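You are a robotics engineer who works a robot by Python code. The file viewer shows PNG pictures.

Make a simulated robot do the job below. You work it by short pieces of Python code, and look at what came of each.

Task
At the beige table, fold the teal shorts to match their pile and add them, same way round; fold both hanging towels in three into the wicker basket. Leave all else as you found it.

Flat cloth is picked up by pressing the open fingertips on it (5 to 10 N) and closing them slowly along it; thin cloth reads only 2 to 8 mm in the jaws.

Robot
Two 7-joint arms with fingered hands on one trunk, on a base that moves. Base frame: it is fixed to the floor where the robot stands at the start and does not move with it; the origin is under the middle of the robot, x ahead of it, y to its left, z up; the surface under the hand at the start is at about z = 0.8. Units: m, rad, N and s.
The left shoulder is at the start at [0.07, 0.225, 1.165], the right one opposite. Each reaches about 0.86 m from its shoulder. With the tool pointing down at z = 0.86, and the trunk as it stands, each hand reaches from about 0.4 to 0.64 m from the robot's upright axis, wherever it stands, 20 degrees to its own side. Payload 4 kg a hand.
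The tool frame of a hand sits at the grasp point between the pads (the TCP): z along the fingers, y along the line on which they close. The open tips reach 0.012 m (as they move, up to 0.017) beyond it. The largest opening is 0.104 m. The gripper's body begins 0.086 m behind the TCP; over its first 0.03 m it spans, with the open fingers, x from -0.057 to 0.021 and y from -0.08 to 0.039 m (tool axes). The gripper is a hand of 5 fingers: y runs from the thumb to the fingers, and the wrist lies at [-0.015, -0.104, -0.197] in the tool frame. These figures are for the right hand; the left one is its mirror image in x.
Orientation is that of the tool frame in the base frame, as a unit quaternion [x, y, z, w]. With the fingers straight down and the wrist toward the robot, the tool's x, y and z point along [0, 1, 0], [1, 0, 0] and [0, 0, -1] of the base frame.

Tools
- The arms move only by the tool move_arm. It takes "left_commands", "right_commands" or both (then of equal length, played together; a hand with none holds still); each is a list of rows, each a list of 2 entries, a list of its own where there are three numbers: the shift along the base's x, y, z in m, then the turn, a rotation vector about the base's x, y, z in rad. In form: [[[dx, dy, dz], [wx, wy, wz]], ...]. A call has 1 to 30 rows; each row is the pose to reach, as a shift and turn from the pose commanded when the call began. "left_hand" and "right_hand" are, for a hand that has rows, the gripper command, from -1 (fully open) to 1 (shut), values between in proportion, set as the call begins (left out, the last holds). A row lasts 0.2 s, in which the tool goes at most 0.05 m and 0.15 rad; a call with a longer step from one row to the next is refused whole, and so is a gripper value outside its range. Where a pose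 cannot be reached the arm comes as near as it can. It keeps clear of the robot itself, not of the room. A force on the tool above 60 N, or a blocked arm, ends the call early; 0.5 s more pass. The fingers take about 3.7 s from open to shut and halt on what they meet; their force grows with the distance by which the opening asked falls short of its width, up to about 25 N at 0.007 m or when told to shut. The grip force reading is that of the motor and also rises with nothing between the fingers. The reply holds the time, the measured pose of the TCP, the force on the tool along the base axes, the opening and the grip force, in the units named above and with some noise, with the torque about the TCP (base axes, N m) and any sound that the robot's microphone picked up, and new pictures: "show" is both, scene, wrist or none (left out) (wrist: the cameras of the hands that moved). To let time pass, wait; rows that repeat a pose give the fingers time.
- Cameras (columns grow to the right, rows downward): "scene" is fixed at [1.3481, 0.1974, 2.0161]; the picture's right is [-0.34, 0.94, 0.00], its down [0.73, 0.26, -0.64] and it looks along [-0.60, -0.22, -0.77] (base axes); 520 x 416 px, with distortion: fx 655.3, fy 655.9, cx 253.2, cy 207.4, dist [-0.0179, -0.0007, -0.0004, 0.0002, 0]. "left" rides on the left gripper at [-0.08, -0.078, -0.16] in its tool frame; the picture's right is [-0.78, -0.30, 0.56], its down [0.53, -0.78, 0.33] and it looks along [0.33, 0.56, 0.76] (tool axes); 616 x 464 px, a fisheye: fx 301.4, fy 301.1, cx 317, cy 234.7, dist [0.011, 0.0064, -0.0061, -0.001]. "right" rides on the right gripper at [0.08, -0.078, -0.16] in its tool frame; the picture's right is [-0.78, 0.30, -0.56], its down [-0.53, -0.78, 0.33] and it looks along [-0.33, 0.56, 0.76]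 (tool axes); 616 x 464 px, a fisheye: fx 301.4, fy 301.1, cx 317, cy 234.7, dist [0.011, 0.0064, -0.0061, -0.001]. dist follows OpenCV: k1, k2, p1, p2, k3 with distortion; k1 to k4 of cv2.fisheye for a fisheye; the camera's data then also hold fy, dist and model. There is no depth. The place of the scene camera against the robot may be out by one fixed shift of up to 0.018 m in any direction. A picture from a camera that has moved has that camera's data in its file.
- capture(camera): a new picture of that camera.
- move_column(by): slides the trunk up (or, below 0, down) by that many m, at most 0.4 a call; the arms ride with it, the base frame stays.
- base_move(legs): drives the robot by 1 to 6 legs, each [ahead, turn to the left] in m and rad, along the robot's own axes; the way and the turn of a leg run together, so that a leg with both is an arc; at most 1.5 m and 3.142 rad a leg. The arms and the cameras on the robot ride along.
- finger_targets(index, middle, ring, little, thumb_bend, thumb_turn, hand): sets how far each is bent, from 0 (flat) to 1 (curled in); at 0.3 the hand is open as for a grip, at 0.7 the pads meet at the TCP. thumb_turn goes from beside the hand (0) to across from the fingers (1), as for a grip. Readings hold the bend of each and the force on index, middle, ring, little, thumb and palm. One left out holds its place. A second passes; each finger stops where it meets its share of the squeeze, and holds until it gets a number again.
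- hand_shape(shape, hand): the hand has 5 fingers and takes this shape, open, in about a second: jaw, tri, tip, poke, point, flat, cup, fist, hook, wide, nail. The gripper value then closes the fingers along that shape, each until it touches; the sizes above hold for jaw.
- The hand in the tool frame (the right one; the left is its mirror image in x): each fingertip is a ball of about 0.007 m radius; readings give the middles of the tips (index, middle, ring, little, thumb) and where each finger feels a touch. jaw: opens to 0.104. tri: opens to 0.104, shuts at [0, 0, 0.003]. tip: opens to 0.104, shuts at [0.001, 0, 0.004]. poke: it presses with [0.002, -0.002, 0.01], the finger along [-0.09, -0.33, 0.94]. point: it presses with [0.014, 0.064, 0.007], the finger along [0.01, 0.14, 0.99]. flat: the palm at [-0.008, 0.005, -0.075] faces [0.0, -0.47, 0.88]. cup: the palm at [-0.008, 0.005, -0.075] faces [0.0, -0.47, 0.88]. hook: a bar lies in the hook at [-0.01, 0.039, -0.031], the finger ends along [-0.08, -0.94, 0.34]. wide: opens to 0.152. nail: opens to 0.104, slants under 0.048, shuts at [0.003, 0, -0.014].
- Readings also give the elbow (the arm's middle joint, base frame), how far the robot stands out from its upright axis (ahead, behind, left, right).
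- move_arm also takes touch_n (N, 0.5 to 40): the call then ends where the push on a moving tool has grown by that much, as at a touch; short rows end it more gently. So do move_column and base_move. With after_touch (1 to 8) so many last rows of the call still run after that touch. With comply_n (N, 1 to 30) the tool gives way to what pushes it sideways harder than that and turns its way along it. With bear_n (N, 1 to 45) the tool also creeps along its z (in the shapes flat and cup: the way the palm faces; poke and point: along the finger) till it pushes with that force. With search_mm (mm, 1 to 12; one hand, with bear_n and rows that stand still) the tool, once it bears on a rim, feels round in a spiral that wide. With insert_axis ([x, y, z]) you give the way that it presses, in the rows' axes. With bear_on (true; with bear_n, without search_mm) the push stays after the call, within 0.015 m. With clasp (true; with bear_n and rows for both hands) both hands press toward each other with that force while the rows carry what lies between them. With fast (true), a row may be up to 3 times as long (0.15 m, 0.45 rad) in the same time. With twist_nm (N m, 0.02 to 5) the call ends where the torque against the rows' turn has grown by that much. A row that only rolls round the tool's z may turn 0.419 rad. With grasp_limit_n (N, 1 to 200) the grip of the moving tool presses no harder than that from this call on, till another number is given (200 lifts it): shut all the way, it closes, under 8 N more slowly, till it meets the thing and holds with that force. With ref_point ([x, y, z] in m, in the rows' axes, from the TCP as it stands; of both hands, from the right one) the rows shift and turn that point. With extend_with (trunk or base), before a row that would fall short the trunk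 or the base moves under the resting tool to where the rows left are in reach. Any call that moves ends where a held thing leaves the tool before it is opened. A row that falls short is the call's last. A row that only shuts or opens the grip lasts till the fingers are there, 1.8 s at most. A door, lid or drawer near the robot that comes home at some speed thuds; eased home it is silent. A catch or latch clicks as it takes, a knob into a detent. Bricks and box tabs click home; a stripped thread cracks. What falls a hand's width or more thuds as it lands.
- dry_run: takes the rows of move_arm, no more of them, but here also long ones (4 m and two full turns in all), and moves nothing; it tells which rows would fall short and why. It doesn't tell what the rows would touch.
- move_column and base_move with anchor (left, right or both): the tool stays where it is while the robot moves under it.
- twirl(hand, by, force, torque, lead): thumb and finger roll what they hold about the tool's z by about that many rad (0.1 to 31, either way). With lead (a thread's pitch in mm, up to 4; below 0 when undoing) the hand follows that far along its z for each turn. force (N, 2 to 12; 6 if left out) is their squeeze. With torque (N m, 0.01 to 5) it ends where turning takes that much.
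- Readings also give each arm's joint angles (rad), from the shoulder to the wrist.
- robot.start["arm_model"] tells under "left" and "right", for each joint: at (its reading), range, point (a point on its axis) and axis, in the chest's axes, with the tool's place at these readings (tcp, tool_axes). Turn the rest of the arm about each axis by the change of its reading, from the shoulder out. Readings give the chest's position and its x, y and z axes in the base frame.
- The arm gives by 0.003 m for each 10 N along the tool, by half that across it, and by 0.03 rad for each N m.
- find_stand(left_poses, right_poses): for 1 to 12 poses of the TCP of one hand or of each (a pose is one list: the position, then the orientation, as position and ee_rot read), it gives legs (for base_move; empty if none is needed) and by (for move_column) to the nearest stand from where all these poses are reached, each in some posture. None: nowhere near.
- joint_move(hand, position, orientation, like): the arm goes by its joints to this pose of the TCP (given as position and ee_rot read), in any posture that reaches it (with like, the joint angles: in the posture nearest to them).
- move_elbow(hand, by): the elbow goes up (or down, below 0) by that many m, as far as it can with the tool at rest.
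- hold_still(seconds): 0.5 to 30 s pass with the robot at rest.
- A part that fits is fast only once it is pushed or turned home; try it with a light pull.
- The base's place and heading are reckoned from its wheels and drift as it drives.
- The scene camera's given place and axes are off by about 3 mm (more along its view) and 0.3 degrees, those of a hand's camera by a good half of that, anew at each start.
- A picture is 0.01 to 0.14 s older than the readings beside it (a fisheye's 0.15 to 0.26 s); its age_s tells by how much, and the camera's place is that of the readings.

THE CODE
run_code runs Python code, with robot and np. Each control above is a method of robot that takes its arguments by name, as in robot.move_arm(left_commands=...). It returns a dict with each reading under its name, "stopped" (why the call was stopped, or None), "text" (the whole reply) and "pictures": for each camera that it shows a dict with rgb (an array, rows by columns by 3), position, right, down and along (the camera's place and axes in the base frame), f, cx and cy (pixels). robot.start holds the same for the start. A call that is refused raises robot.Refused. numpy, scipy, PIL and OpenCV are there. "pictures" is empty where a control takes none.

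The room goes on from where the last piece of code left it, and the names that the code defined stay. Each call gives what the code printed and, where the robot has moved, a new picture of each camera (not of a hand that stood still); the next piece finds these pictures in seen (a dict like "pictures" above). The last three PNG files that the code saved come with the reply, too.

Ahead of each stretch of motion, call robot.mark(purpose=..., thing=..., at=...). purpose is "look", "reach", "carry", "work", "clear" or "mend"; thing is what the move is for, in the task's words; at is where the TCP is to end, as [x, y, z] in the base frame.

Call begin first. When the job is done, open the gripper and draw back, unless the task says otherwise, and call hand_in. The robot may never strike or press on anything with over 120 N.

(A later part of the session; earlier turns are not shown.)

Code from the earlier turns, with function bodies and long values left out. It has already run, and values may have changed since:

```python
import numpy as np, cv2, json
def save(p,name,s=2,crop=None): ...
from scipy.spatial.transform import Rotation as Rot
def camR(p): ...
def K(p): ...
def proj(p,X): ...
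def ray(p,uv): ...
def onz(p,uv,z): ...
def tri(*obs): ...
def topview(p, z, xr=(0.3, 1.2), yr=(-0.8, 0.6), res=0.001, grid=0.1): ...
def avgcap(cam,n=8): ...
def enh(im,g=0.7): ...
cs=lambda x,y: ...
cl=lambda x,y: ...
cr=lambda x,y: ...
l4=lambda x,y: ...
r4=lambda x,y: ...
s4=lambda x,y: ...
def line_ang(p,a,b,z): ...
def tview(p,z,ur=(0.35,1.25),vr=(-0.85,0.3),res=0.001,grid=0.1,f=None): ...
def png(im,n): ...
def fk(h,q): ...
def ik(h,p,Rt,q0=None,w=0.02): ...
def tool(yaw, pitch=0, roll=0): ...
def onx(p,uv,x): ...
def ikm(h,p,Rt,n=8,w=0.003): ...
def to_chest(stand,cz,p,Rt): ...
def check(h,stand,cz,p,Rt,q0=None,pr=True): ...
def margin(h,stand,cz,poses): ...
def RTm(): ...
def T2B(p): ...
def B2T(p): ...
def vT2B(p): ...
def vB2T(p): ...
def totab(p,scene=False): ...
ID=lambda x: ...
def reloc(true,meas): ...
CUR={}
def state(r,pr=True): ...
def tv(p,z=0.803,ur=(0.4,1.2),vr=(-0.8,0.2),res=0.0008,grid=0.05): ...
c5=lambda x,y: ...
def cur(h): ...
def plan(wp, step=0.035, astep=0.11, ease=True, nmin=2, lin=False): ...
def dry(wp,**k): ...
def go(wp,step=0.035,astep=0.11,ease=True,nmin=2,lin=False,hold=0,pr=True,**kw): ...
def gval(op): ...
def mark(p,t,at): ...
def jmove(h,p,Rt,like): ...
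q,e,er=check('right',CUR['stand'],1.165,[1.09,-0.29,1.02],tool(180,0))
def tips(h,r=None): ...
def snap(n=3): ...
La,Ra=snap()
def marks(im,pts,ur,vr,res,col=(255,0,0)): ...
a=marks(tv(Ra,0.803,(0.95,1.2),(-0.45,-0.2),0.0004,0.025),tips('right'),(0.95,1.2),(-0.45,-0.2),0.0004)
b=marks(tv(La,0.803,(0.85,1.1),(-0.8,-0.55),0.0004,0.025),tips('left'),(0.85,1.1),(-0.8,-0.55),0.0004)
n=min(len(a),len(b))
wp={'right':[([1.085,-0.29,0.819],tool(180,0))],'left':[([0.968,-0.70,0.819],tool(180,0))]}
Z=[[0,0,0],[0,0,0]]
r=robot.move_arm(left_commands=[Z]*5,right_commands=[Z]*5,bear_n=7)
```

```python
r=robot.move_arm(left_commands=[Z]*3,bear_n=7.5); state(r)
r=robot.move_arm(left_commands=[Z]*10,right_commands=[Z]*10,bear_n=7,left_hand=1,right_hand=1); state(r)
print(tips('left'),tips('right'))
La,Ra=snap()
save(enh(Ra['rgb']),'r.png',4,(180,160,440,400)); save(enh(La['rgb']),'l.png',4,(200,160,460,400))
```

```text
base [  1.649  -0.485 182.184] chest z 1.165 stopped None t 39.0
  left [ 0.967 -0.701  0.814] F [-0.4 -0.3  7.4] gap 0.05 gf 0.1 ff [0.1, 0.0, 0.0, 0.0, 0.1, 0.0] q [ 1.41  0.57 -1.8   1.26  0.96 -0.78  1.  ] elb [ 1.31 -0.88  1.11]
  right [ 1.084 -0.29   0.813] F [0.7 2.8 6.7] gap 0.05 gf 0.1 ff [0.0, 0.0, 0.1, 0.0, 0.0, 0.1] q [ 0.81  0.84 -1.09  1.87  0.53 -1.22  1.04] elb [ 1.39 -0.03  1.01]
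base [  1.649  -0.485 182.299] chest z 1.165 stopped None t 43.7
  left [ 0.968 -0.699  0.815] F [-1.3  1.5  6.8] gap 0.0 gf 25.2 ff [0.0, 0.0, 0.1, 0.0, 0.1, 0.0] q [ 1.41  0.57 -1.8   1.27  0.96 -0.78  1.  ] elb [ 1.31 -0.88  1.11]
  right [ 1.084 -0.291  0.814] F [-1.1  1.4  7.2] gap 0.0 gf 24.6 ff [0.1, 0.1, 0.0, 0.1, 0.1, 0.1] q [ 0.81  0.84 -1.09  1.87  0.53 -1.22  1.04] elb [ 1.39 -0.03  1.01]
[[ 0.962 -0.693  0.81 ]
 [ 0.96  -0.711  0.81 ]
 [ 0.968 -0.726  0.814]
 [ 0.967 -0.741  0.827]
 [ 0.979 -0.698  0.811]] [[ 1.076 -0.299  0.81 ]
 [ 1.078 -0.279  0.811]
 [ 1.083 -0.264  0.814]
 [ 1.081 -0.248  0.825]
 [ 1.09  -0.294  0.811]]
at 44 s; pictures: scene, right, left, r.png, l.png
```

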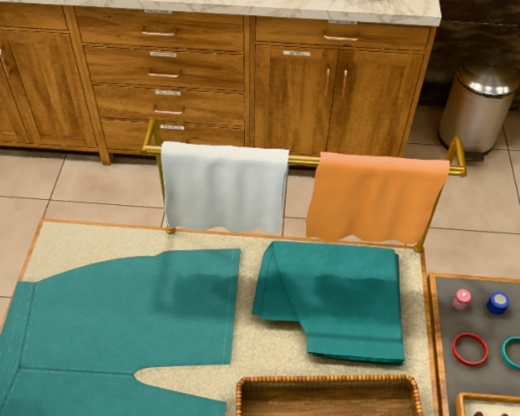

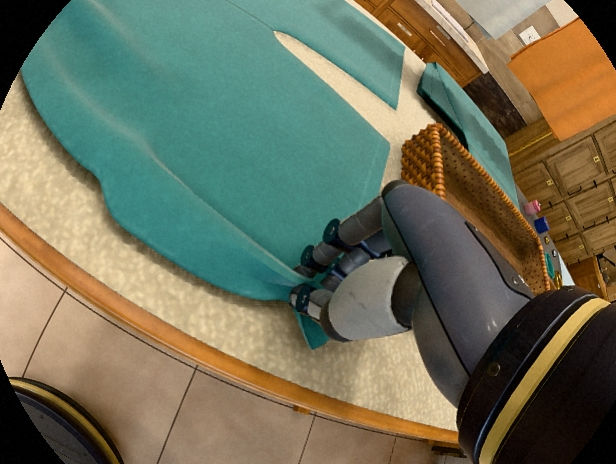

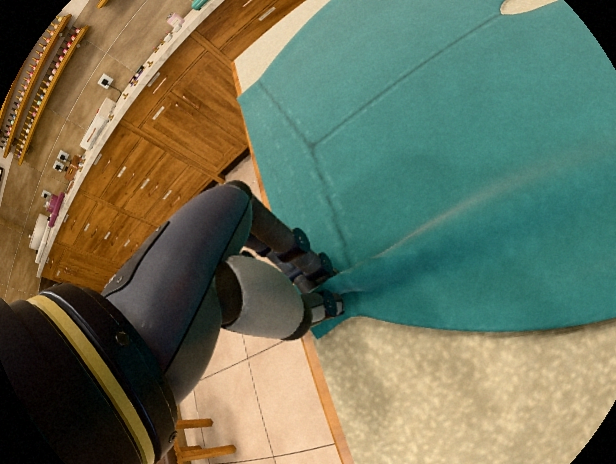

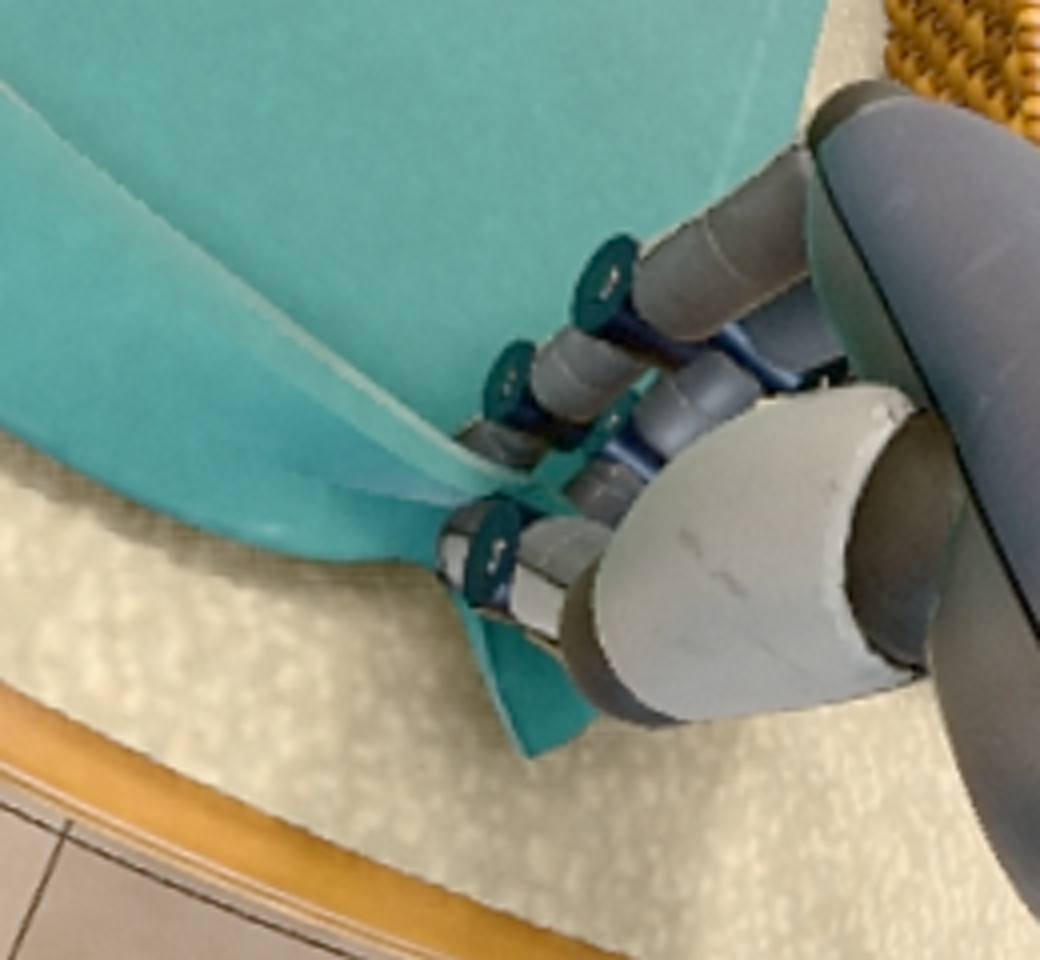

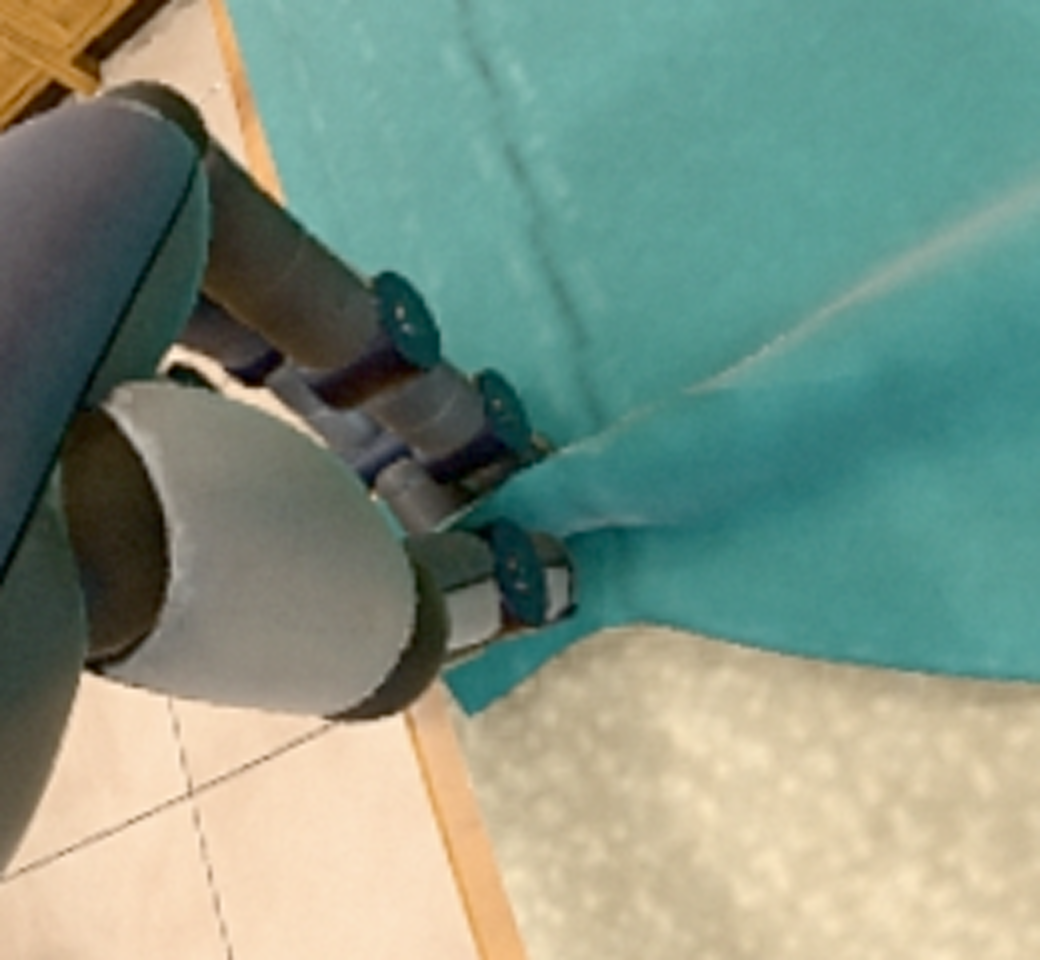

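```python
mark('work','teal shorts',[0.725,-0.29,0.83])
wp={'right':[([1.10,-0.29,0.845],tool(180,0)),([1.22,-0.29,0.865],tool(180,0))],
    'left':[([0.984,-0.70,0.837],tool(180,0)),([1.104,-0.70,0.848],tool(180,0))]}
dry(wp,step=0.018)
r=go(wp,step=0.018)
La,Ra=snap(); Sa=totab(avgcap('scene',3),True)
png(tv(Sa,0.803,(0.45,1.0),(-0.8,-0.15)),'a.png')
```

```text
11 rows: every row is in reach
base [  1.649  -0.485 182.184] chest z 1.165 stopped None t 46.3
  left [ 1.105 -0.701  0.843] F [-4.5  2.2 -1.7] gap 0.0 gf 25.0 ff [0.0, 0.1, 0.1, 0.1, 0.0, 0.0] q [ 1.43  0.88 -1.8   1.92  0.72 -1.03  1.31] elb [ 1.38 -0.96  1.13]
  right [ 1.221 -0.29   0.859] F [-2.  -1.4 -0.1] gap 0.0 gf 24.9 ff [0.0, 0.0, 0.0, 0.0, 0.0, 0.0] q [ 0.71  1.06 -1.07  2.4   0.5  -1.46  1.26] elb [1.44 0.01 1.04]
at 47 s; pictures: scene, right, left, a.png
```

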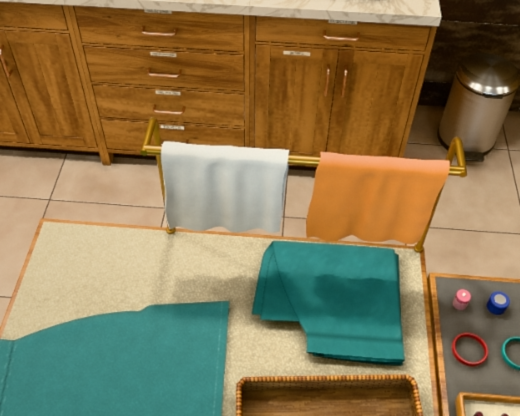

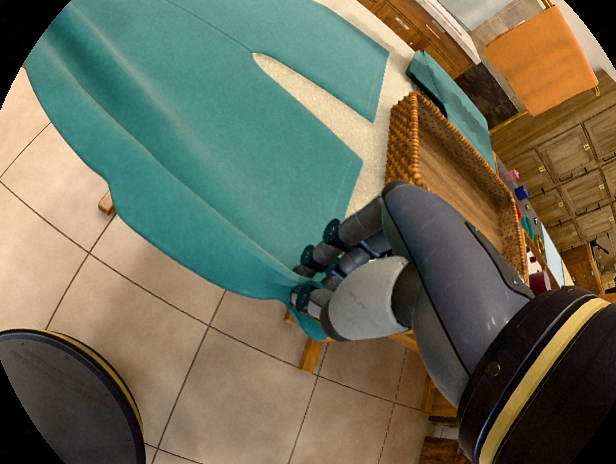

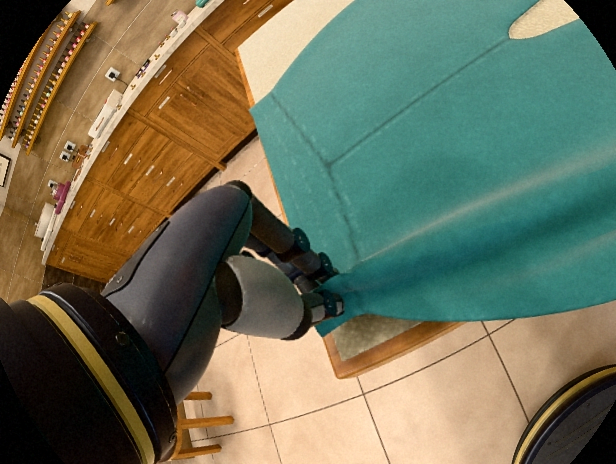

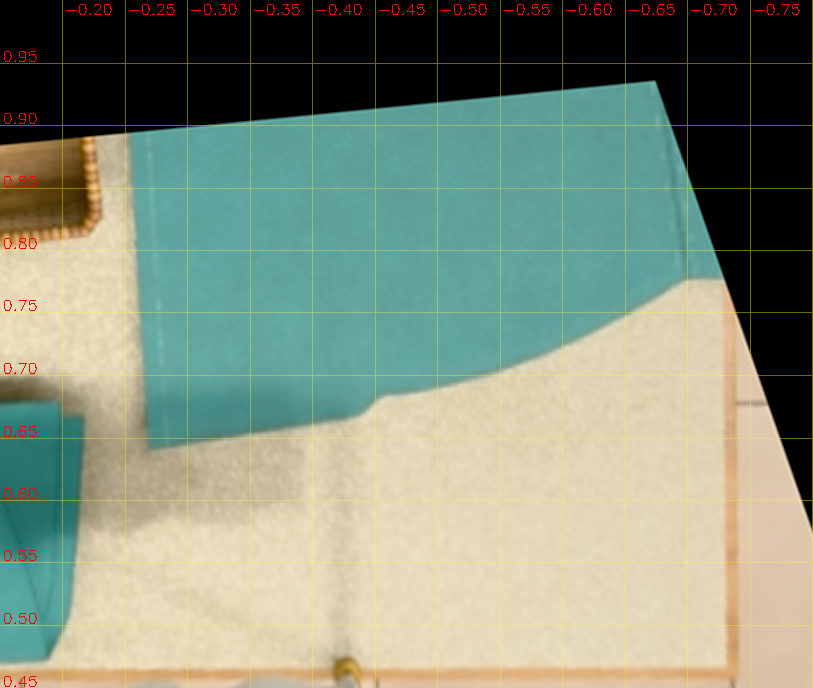

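```python
png(tv(Ra,0.803,(0.55,1.3),(-0.8,-0.15)),'a.png'); png(tv(La,0.803,(0.55,1.3),(-0.8,-0.15)),'b.png')
```

```text
at 47 s; pictures: a.png, b.png
```

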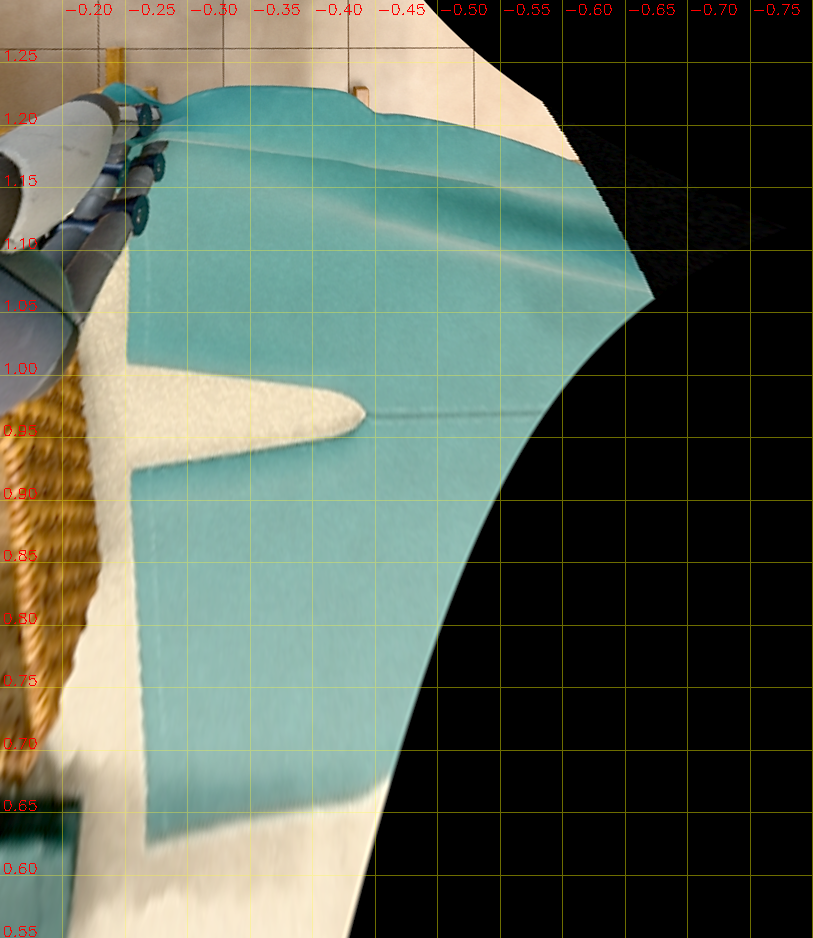

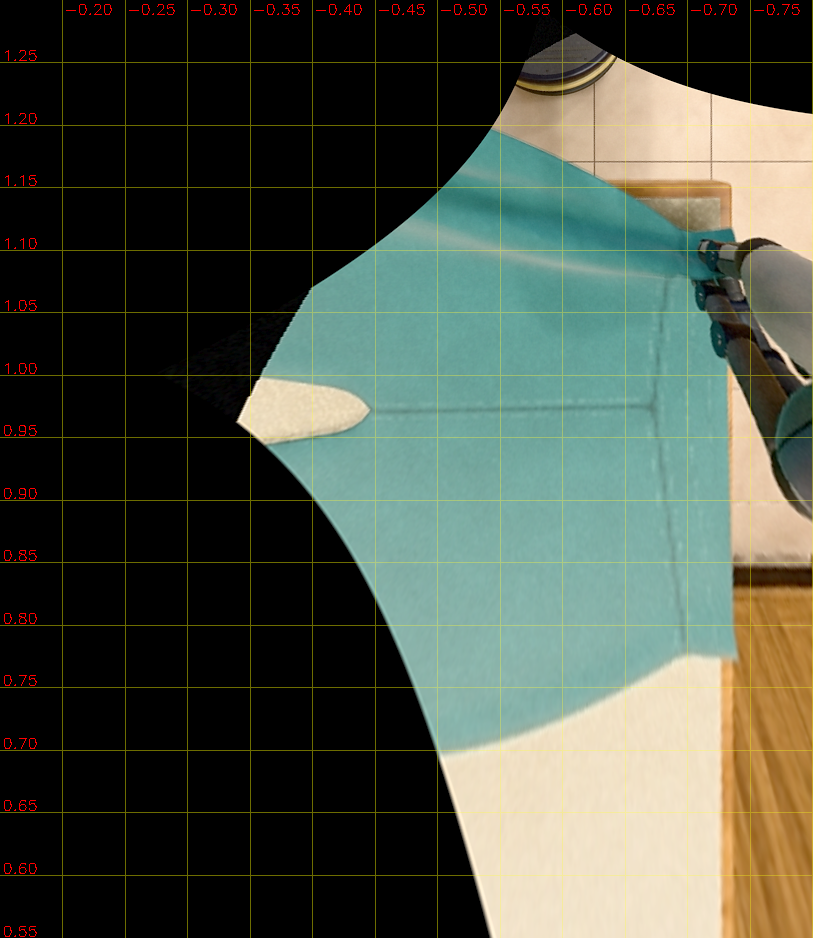

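```python
wp={'right':[([1.14,-0.29,0.965],tool(180,-2)),([0.945,-0.293,1.0],tool(180,-12))],
    'left':[([1.06,-0.70,0.893],tool(180,-2)),([0.958,-0.701,0.915],tool(180,-12))]}
dry(wp,step=0.025)
st=(1.35,-0.496,182.2)
check('right',st,1.165,*wp['right'][-1]); check('left',st,1.165,*wp['left'][-1])
r=go(wp,step=0.025)
```

```text
16 rows: every row is in reach
right [ 0.94 -0.29  1.  ] err 0.000 0.00 q [ 1.18  1.06 -0.92  2.4   1.23 -1.78  1.21] marg 0.11 j4 elbow [ 0.24 -0.51  1.11]
left [ 0.96 -0.7   0.92] err 0.000 0.00 q [ 0.99  1.   -1.07  2.39  0.95 -1.63  1.19] marg 0.12 j4 elbow [0.24 0.49 1.07]
base [  1.649  -0.485 182.184] chest z 1.167 stopped None t 51.1
  left [ 0.957 -0.702  0.916] F [-1.4  2.5 -0.4] gap 0.0 gf 25.1 ff [0.1, 0.0, 0.0, 0.0, 0.1, 0.1] q [ 1.56  0.48 -1.67  1.06  1.38 -1.1   0.6 ] elb [ 1.29 -0.86  1.16]
  right [ 0.945 -0.293  1.   ] F [ 0.8  0.1 -1.6] gap 0.0 gf 25.4 ff [0.0, 0.1, 0.0, 0.1, 0.0, 0.0] q [ 1.36  0.46 -0.97  1.1   0.93 -1.54  0.5 ] elb [ 1.27 -0.14  1.12]
at 51 s; pictures: scene, right, left
```

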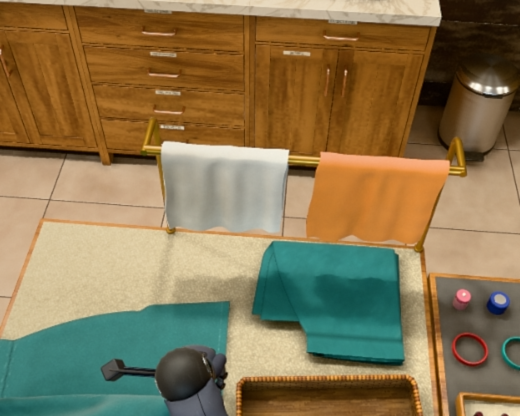

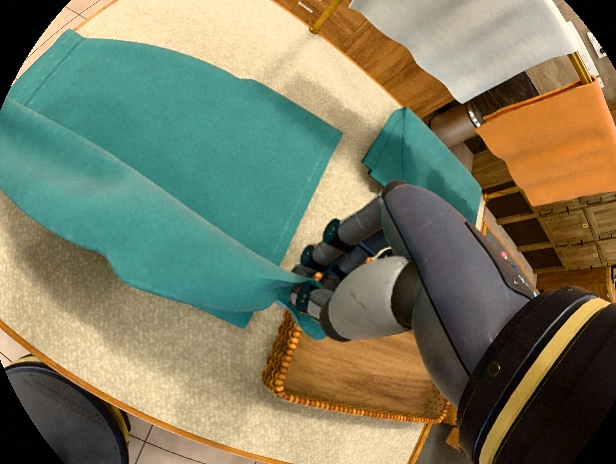

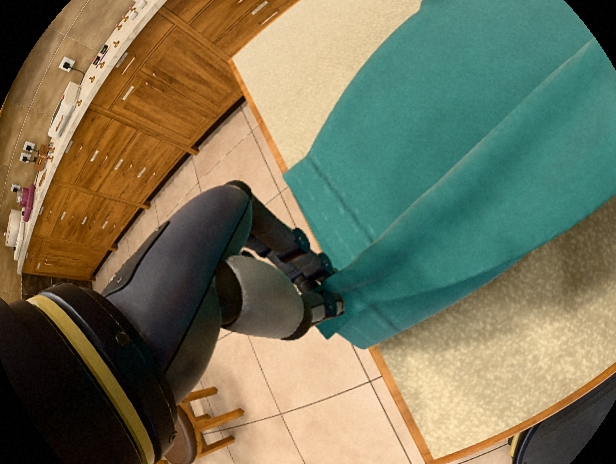

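```python
r=robot.base_move(legs=[[0.28,0]],anchor='both'); state(r)
La,Ra=snap(); Sa=totab(avgcap('scene',3),True)
png(np.hstack([tv(Ra,0.803,(0.42,1.2),(-0.8,-0.15)),tv(La,0.803,(0.42,1.2),(-0.8,-0.15))]),'a.png')
png(tv(Sa,0.803,(0.42,1.0),(-0.8,-0.15)),'b.png')
```

```text
base [  1.377  -0.498 182.184] chest z 1.166 stopped None t 57.9
  left [ 0.963 -0.705  0.915] F [-2.5  2.3 -0.4] gap 0.0 gf 25.0 ff [0.0, 0.0, 0.0, 0.0, 0.1, 0.1] q [ 1.65  1.03 -1.79  2.32  1.07 -1.3   1.33] elb [ 1.14 -1.01  1.18]
  right [ 0.949 -0.296  1.   ] F [-0.4 -0.5 -0.1] gap 0.0 gf 24.9 ff [0.0, 0.0, 0.1, 0.1, 0.1, 0.1] q [ 1.07  0.99 -0.8   2.33  1.18 -1.84  1.13] elb [ 1.11 -0.02  1.09]
at 58 s; pictures: scene, right, left, a.png, b.png
```

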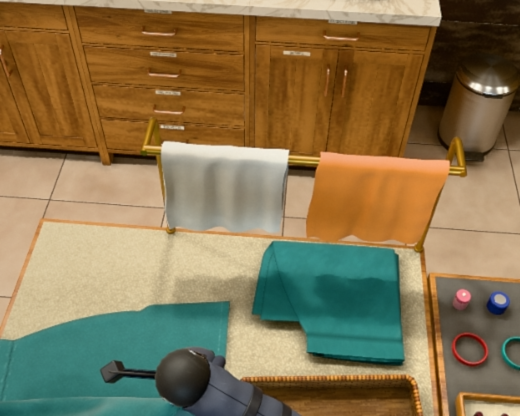

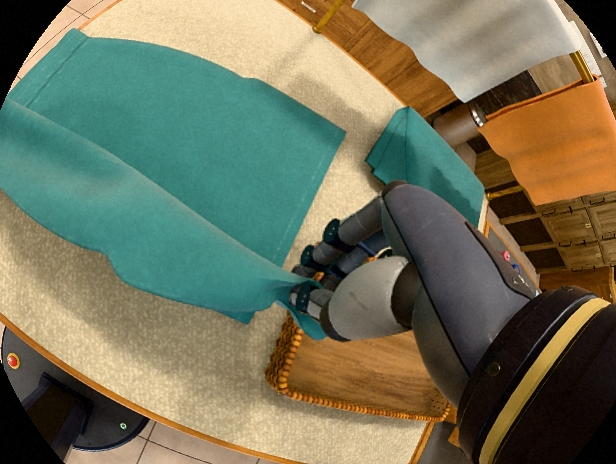

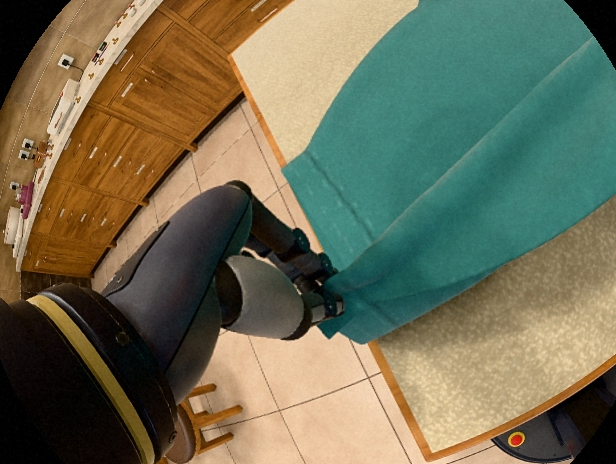

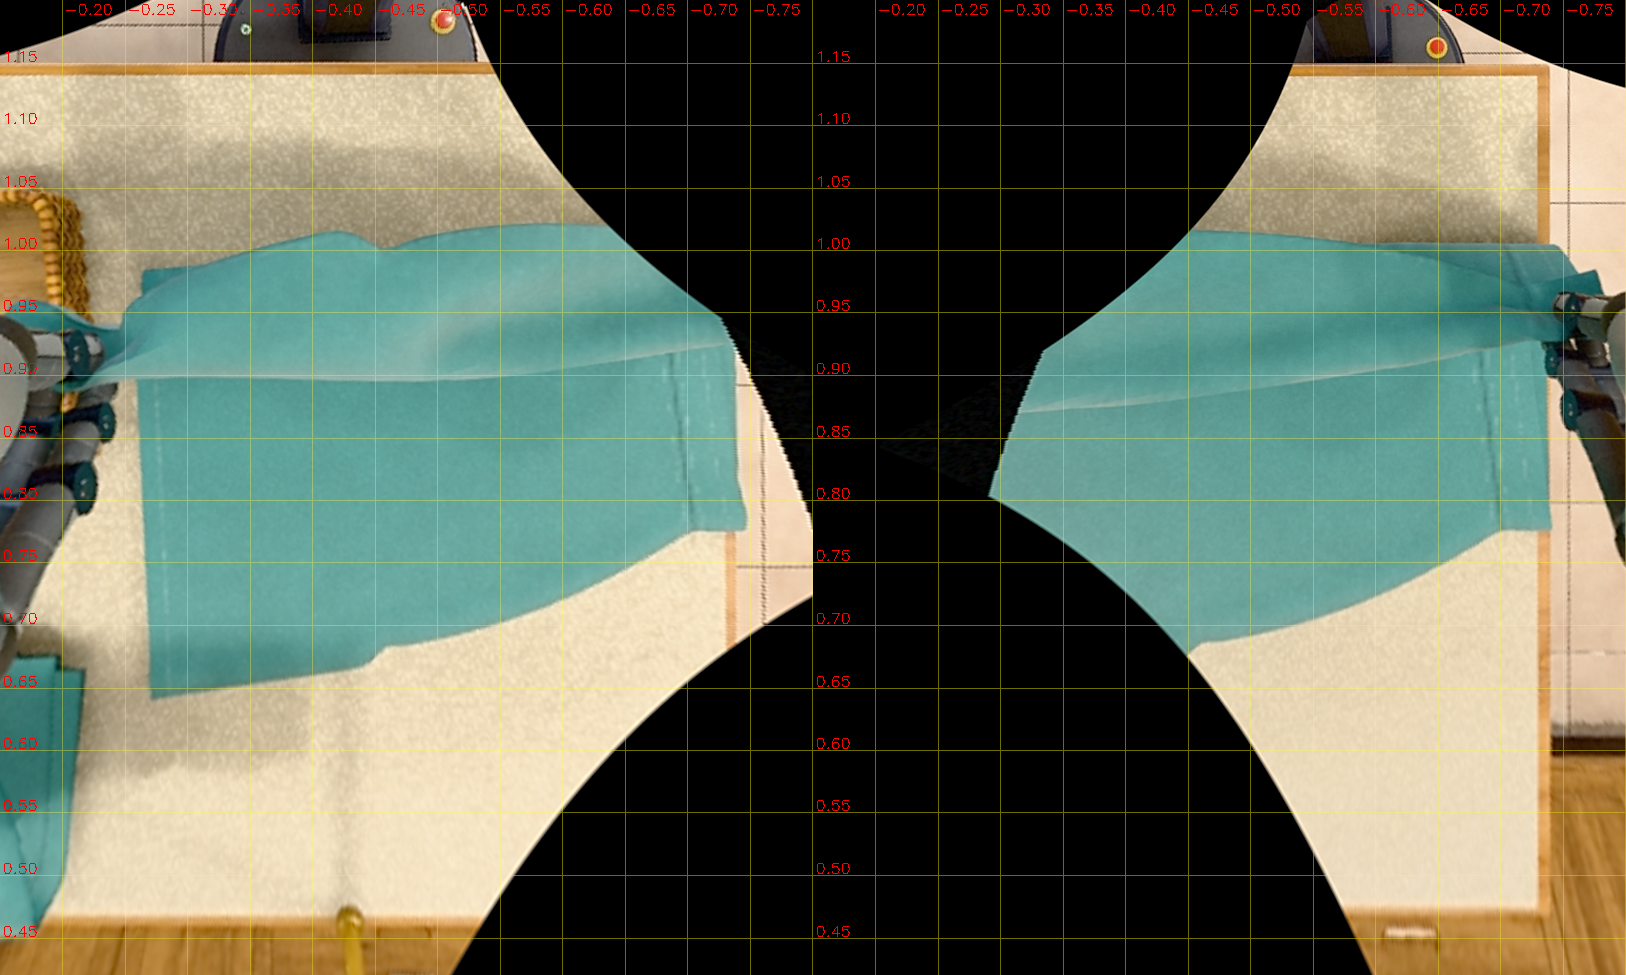

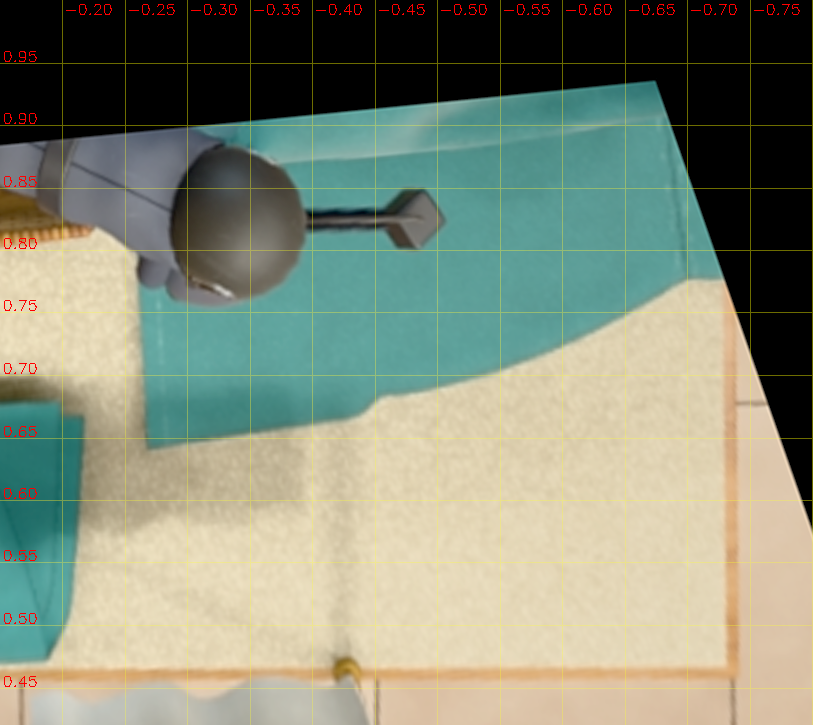

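```python
wp={'right':[([0.80,-0.298,0.925],tool(180,-35))],'left':[([0.893,-0.704,0.875],tool(180,-35))]}
dry(wp,step=0.022)
r=go(wp,step=0.022)
r=robot.base_move(legs=[[0.075,0]],anchor='both'); state(r)
wp={'right':[([0.715,-0.301,0.838],tool(180,-48))],'left':[([0.847,-0.705,0.838],tool(180,-48))]}
dry(wp,step=0.018)
```

```text
9 rows: every row is in reach
base [  1.377  -0.498 182.184] chest z 1.167 stopped None t 60.7
  left [ 0.893 -0.703  0.875] F [-0.7  3.4 -0.3] gap 0.0 gf 25.0 ff [0.1, 0.0, 0.0, 0.1, 0.0, 0.0] q [ 1.56  0.75 -1.77  1.7   1.51 -1.35  0.92] elb [ 1.07 -0.95  1.16]
  right [ 0.801 -0.298  0.925] F [ 1.6  0.2 -0.1] gap 0.0 gf 24.8 ff [0.1, 0.0, 0.0, 0.1, 0.0, 0.1] q [ 1.21  0.61 -1.02  1.36  1.18 -1.79  0.66] elb [ 1.02 -0.11  1.08]
base [  1.298  -0.498 182.299] chest z 1.165 stopped None t 62.7
  left [ 0.893 -0.704  0.875] F [-3.3  4.4 -0.7] gap 0.0 gf 24.6 ff [0.0, 0.0, 0.0, 0.0, 0.0, 0.0] q [ 1.58  0.87 -1.81  2.    1.45 -1.35  1.1 ] elb [ 1.02 -0.98  1.16]
  right [ 0.8   -0.299  0.925] F [ 0.1 -0.6 -2.1] gap 0.0 gf 24.9 ff [0.0, 0.0, 0.0, 0.0, 0.0, 0.0] q [ 1.11  0.78 -0.99  1.72  1.25 -1.83  0.85] elb [ 0.99 -0.07  1.07]
8 rows: every row is in reach
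at 63 s; pictures: scene, right, left
```

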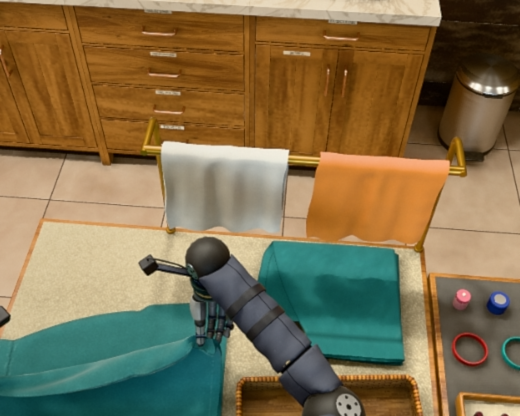

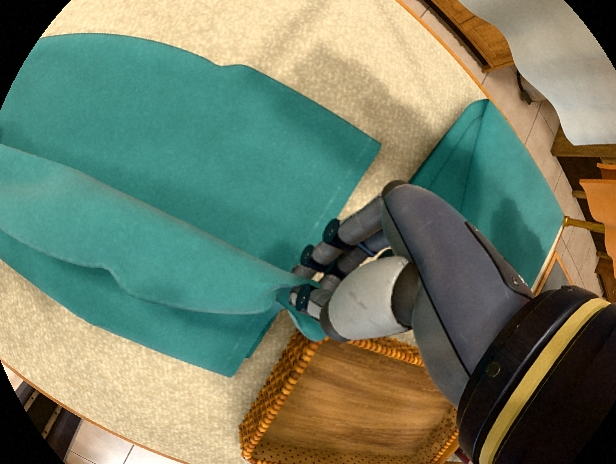

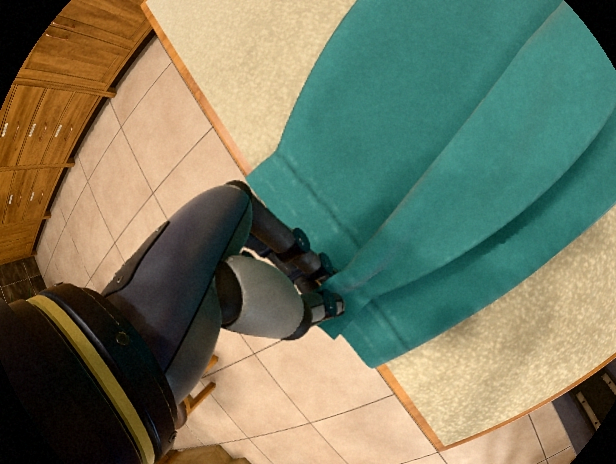

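```python
wp={'right':[([0.716,-0.301,0.836],tool(180,-43))],'left':[([0.847,-0.705,0.836],tool(180,-45))]}
r=go(wp,step=0.016)
La,Ra=snap(); Sa=totab(avgcap('scene',3),True)
png(np.hstack([tv(Ra,0.806,(0.55,1.1),(-0.8,-0.15)),tv(La,0.806,(0.55,1.1),(-0.8,-0.15))]),'a.png')
save(enh(Sa['rgb']),'s.png',4.5,(0,240,290,416))
```

```text
base [  1.299  -0.498 182.299] chest z 1.165 stopped None t 65.4
  left [ 0.847 -0.705  0.836] F [-2.3  4.9  2.1] gap 0.0 gf 25.1 ff [0.1, 0.0, 0.0, 0.1, 0.1, 0.1] q [ 1.48  0.7  -1.8   1.61  1.6  -1.38  0.86] elb [ 0.99 -0.94  1.14]
  right [ 0.717 -0.301  0.836] F [ 1.4 -1.5 -0.9] gap 0.0 gf 25.5 ff [0.0, 0.0, 0.0, 0.0, 0.0, 0.0] q [ 1.14  0.49 -1.08  1.05  1.16 -1.7   0.51] elb [ 0.94 -0.15  1.05]
at 66 s; pictures: scene, right, left, a.png, s.png
```

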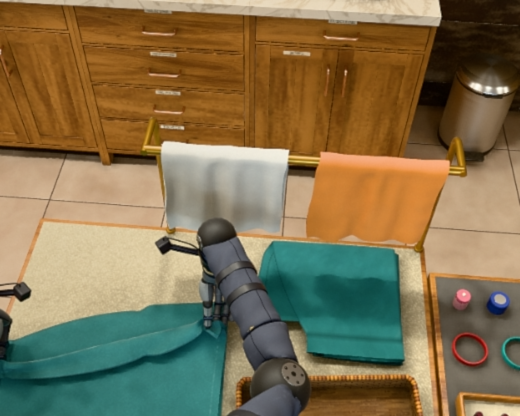

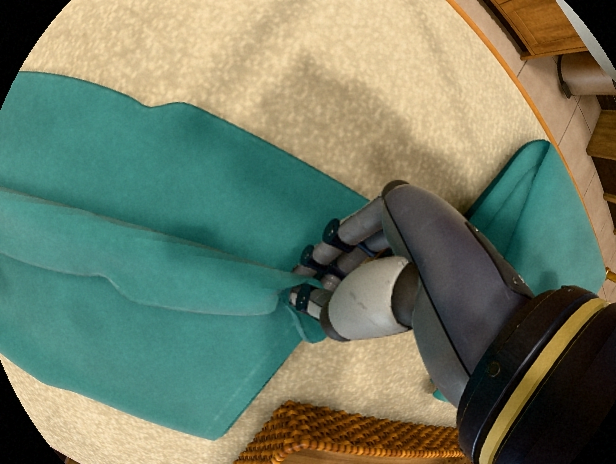

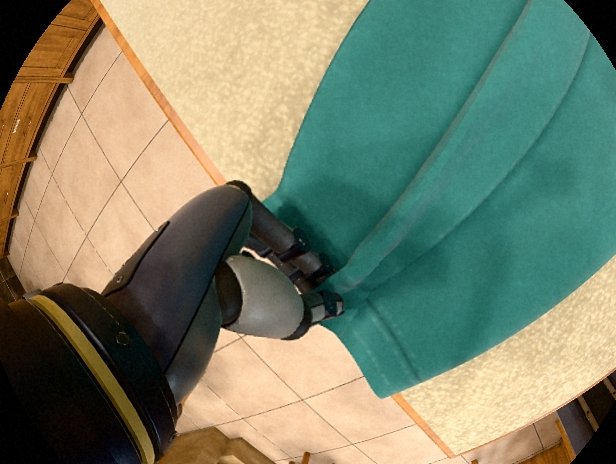

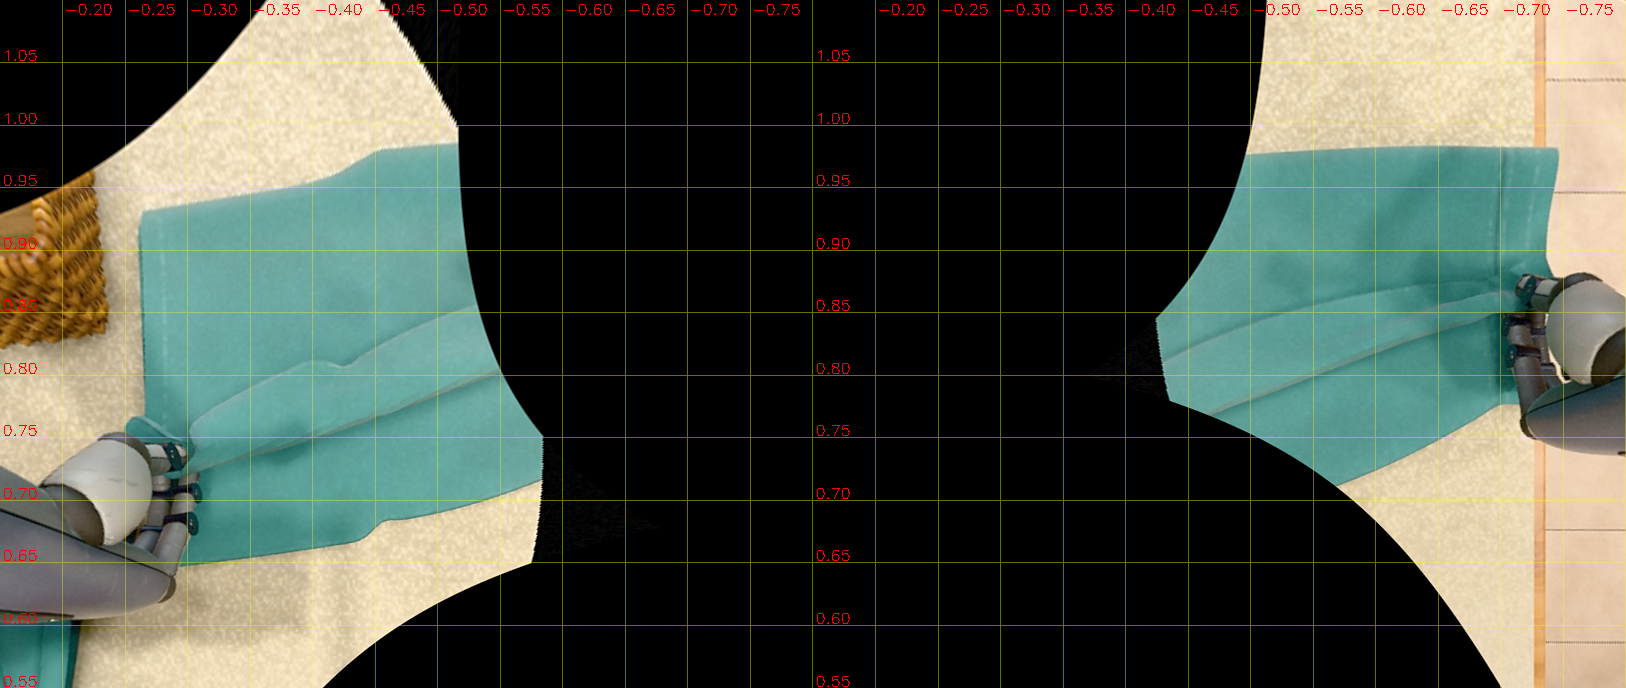

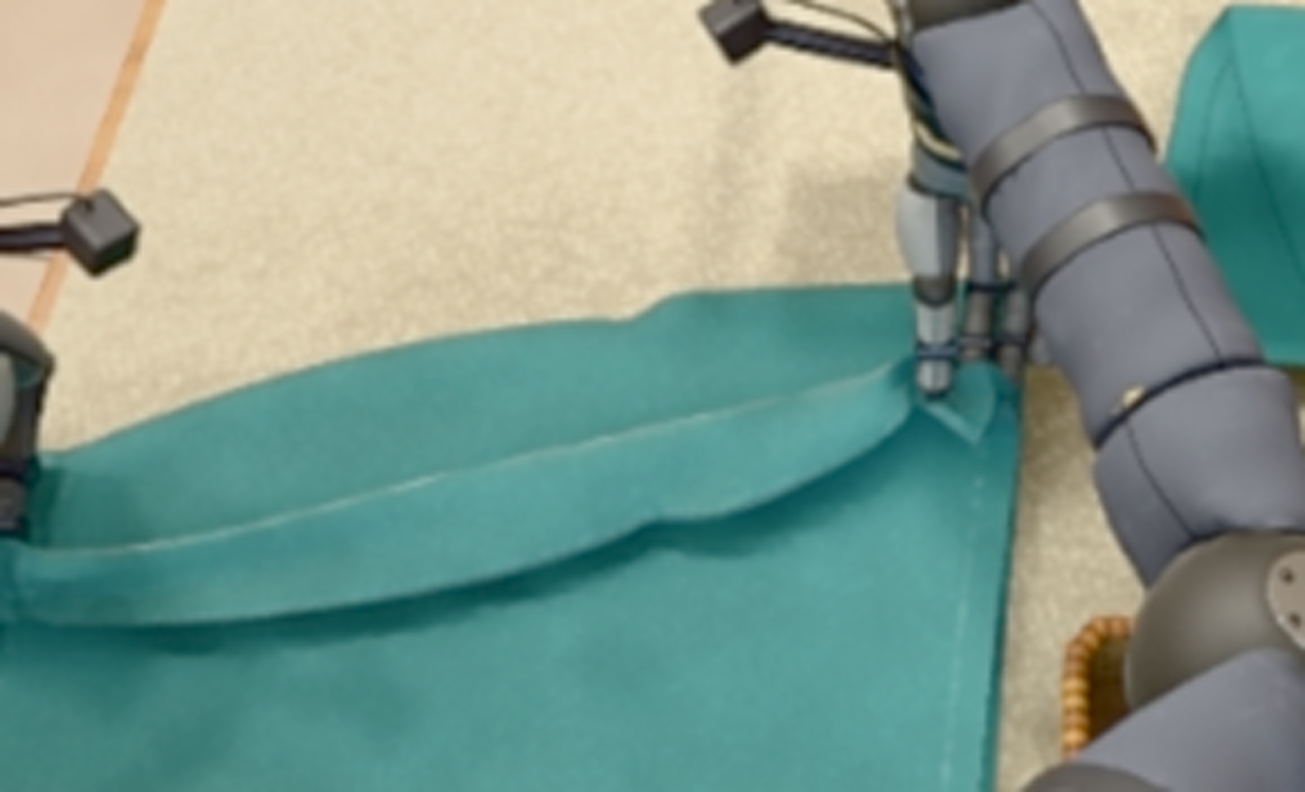

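```python
mark('clear','teal shorts',[0.72,-0.31,0.95])
wp={'right':[([0.712,-0.301,0.852],tool(180,-40))],'left':[([0.843,-0.705,0.852],tool(180,-42))]}
r=go(wp,step=0.003,ease=False,left_hand=gval(0.045),right_hand=gval(0.045),hold=1)
La,Ra=snap(); Sa=totab(avgcap('scene',3),True)
save(enh(Sa['rgb']),'s.png',4.5,(0,240,290,416))
```

```text
base [  1.299  -0.498 182.299] chest z 1.165 stopped None t 68.0
  left [ 0.843 -0.704  0.852] F [-2.9  3.4 -0.1] gap 0.0456 gf 0.1 ff [0.1, 0.1, 0.1, 0.1, 0.0, 0.1] q [ 1.51  0.72 -1.78  1.65  1.58 -1.38  0.89] elb [ 0.99 -0.94  1.15]
  right [ 0.712 -0.3    0.852] F [ 0.8  1.5 -0.7] gap 0.0456 gf 0.1 ff [0.0, 0.1, 0.0, 0.0, 0.1, 0.0] q [ 1.15  0.51 -1.07  1.11  1.15 -1.7   0.54] elb [ 0.94 -0.14  1.05]
at 68 s; pictures: scene, right, left, s.png
```

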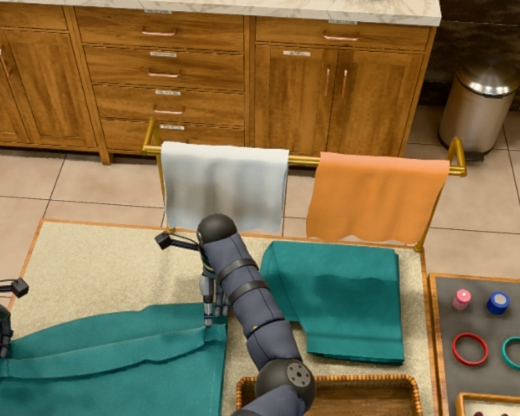

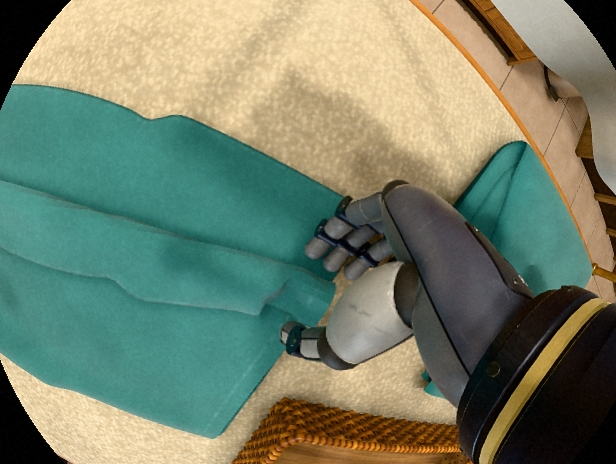

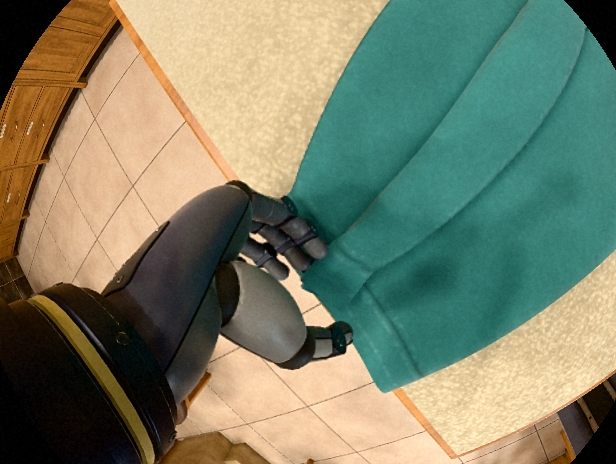

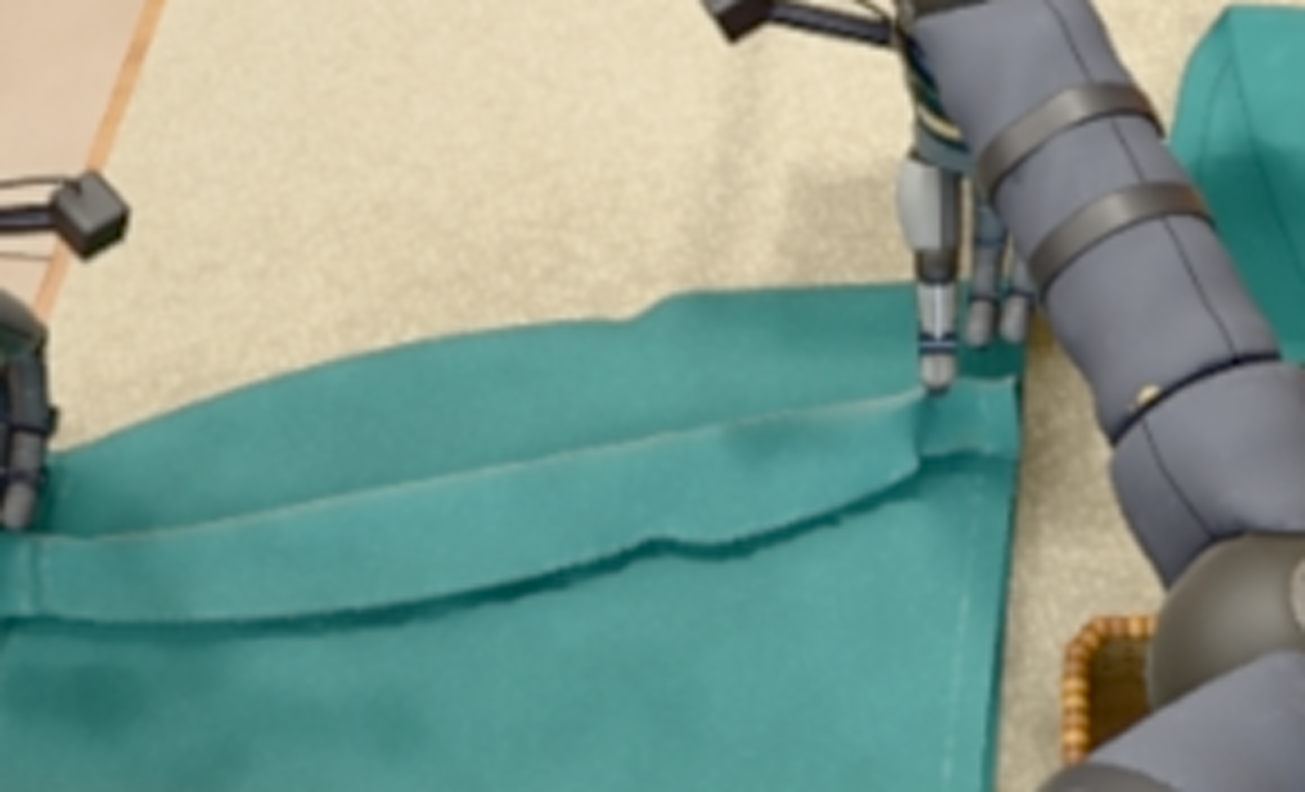

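```python
La,Ra=snap(8); Sa=totab(avgcap('scene',8),True)
save(enh(Ra['rgb']),'r.png',4,(0,70,350,400)); save(enh(La['rgb']),'l.png',4,(270,0,616,400))
png(np.hstack([tv(Ra,0.812,(0.6,1.0),(-0.6,-0.2),0.0005,0.025),tv(La,0.812,(0.6,1.0),(-0.8,-0.4),0.0005,0.025)]),'a.png')
```

```text
at 68 s; pictures: r.png, l.png, a.png
```

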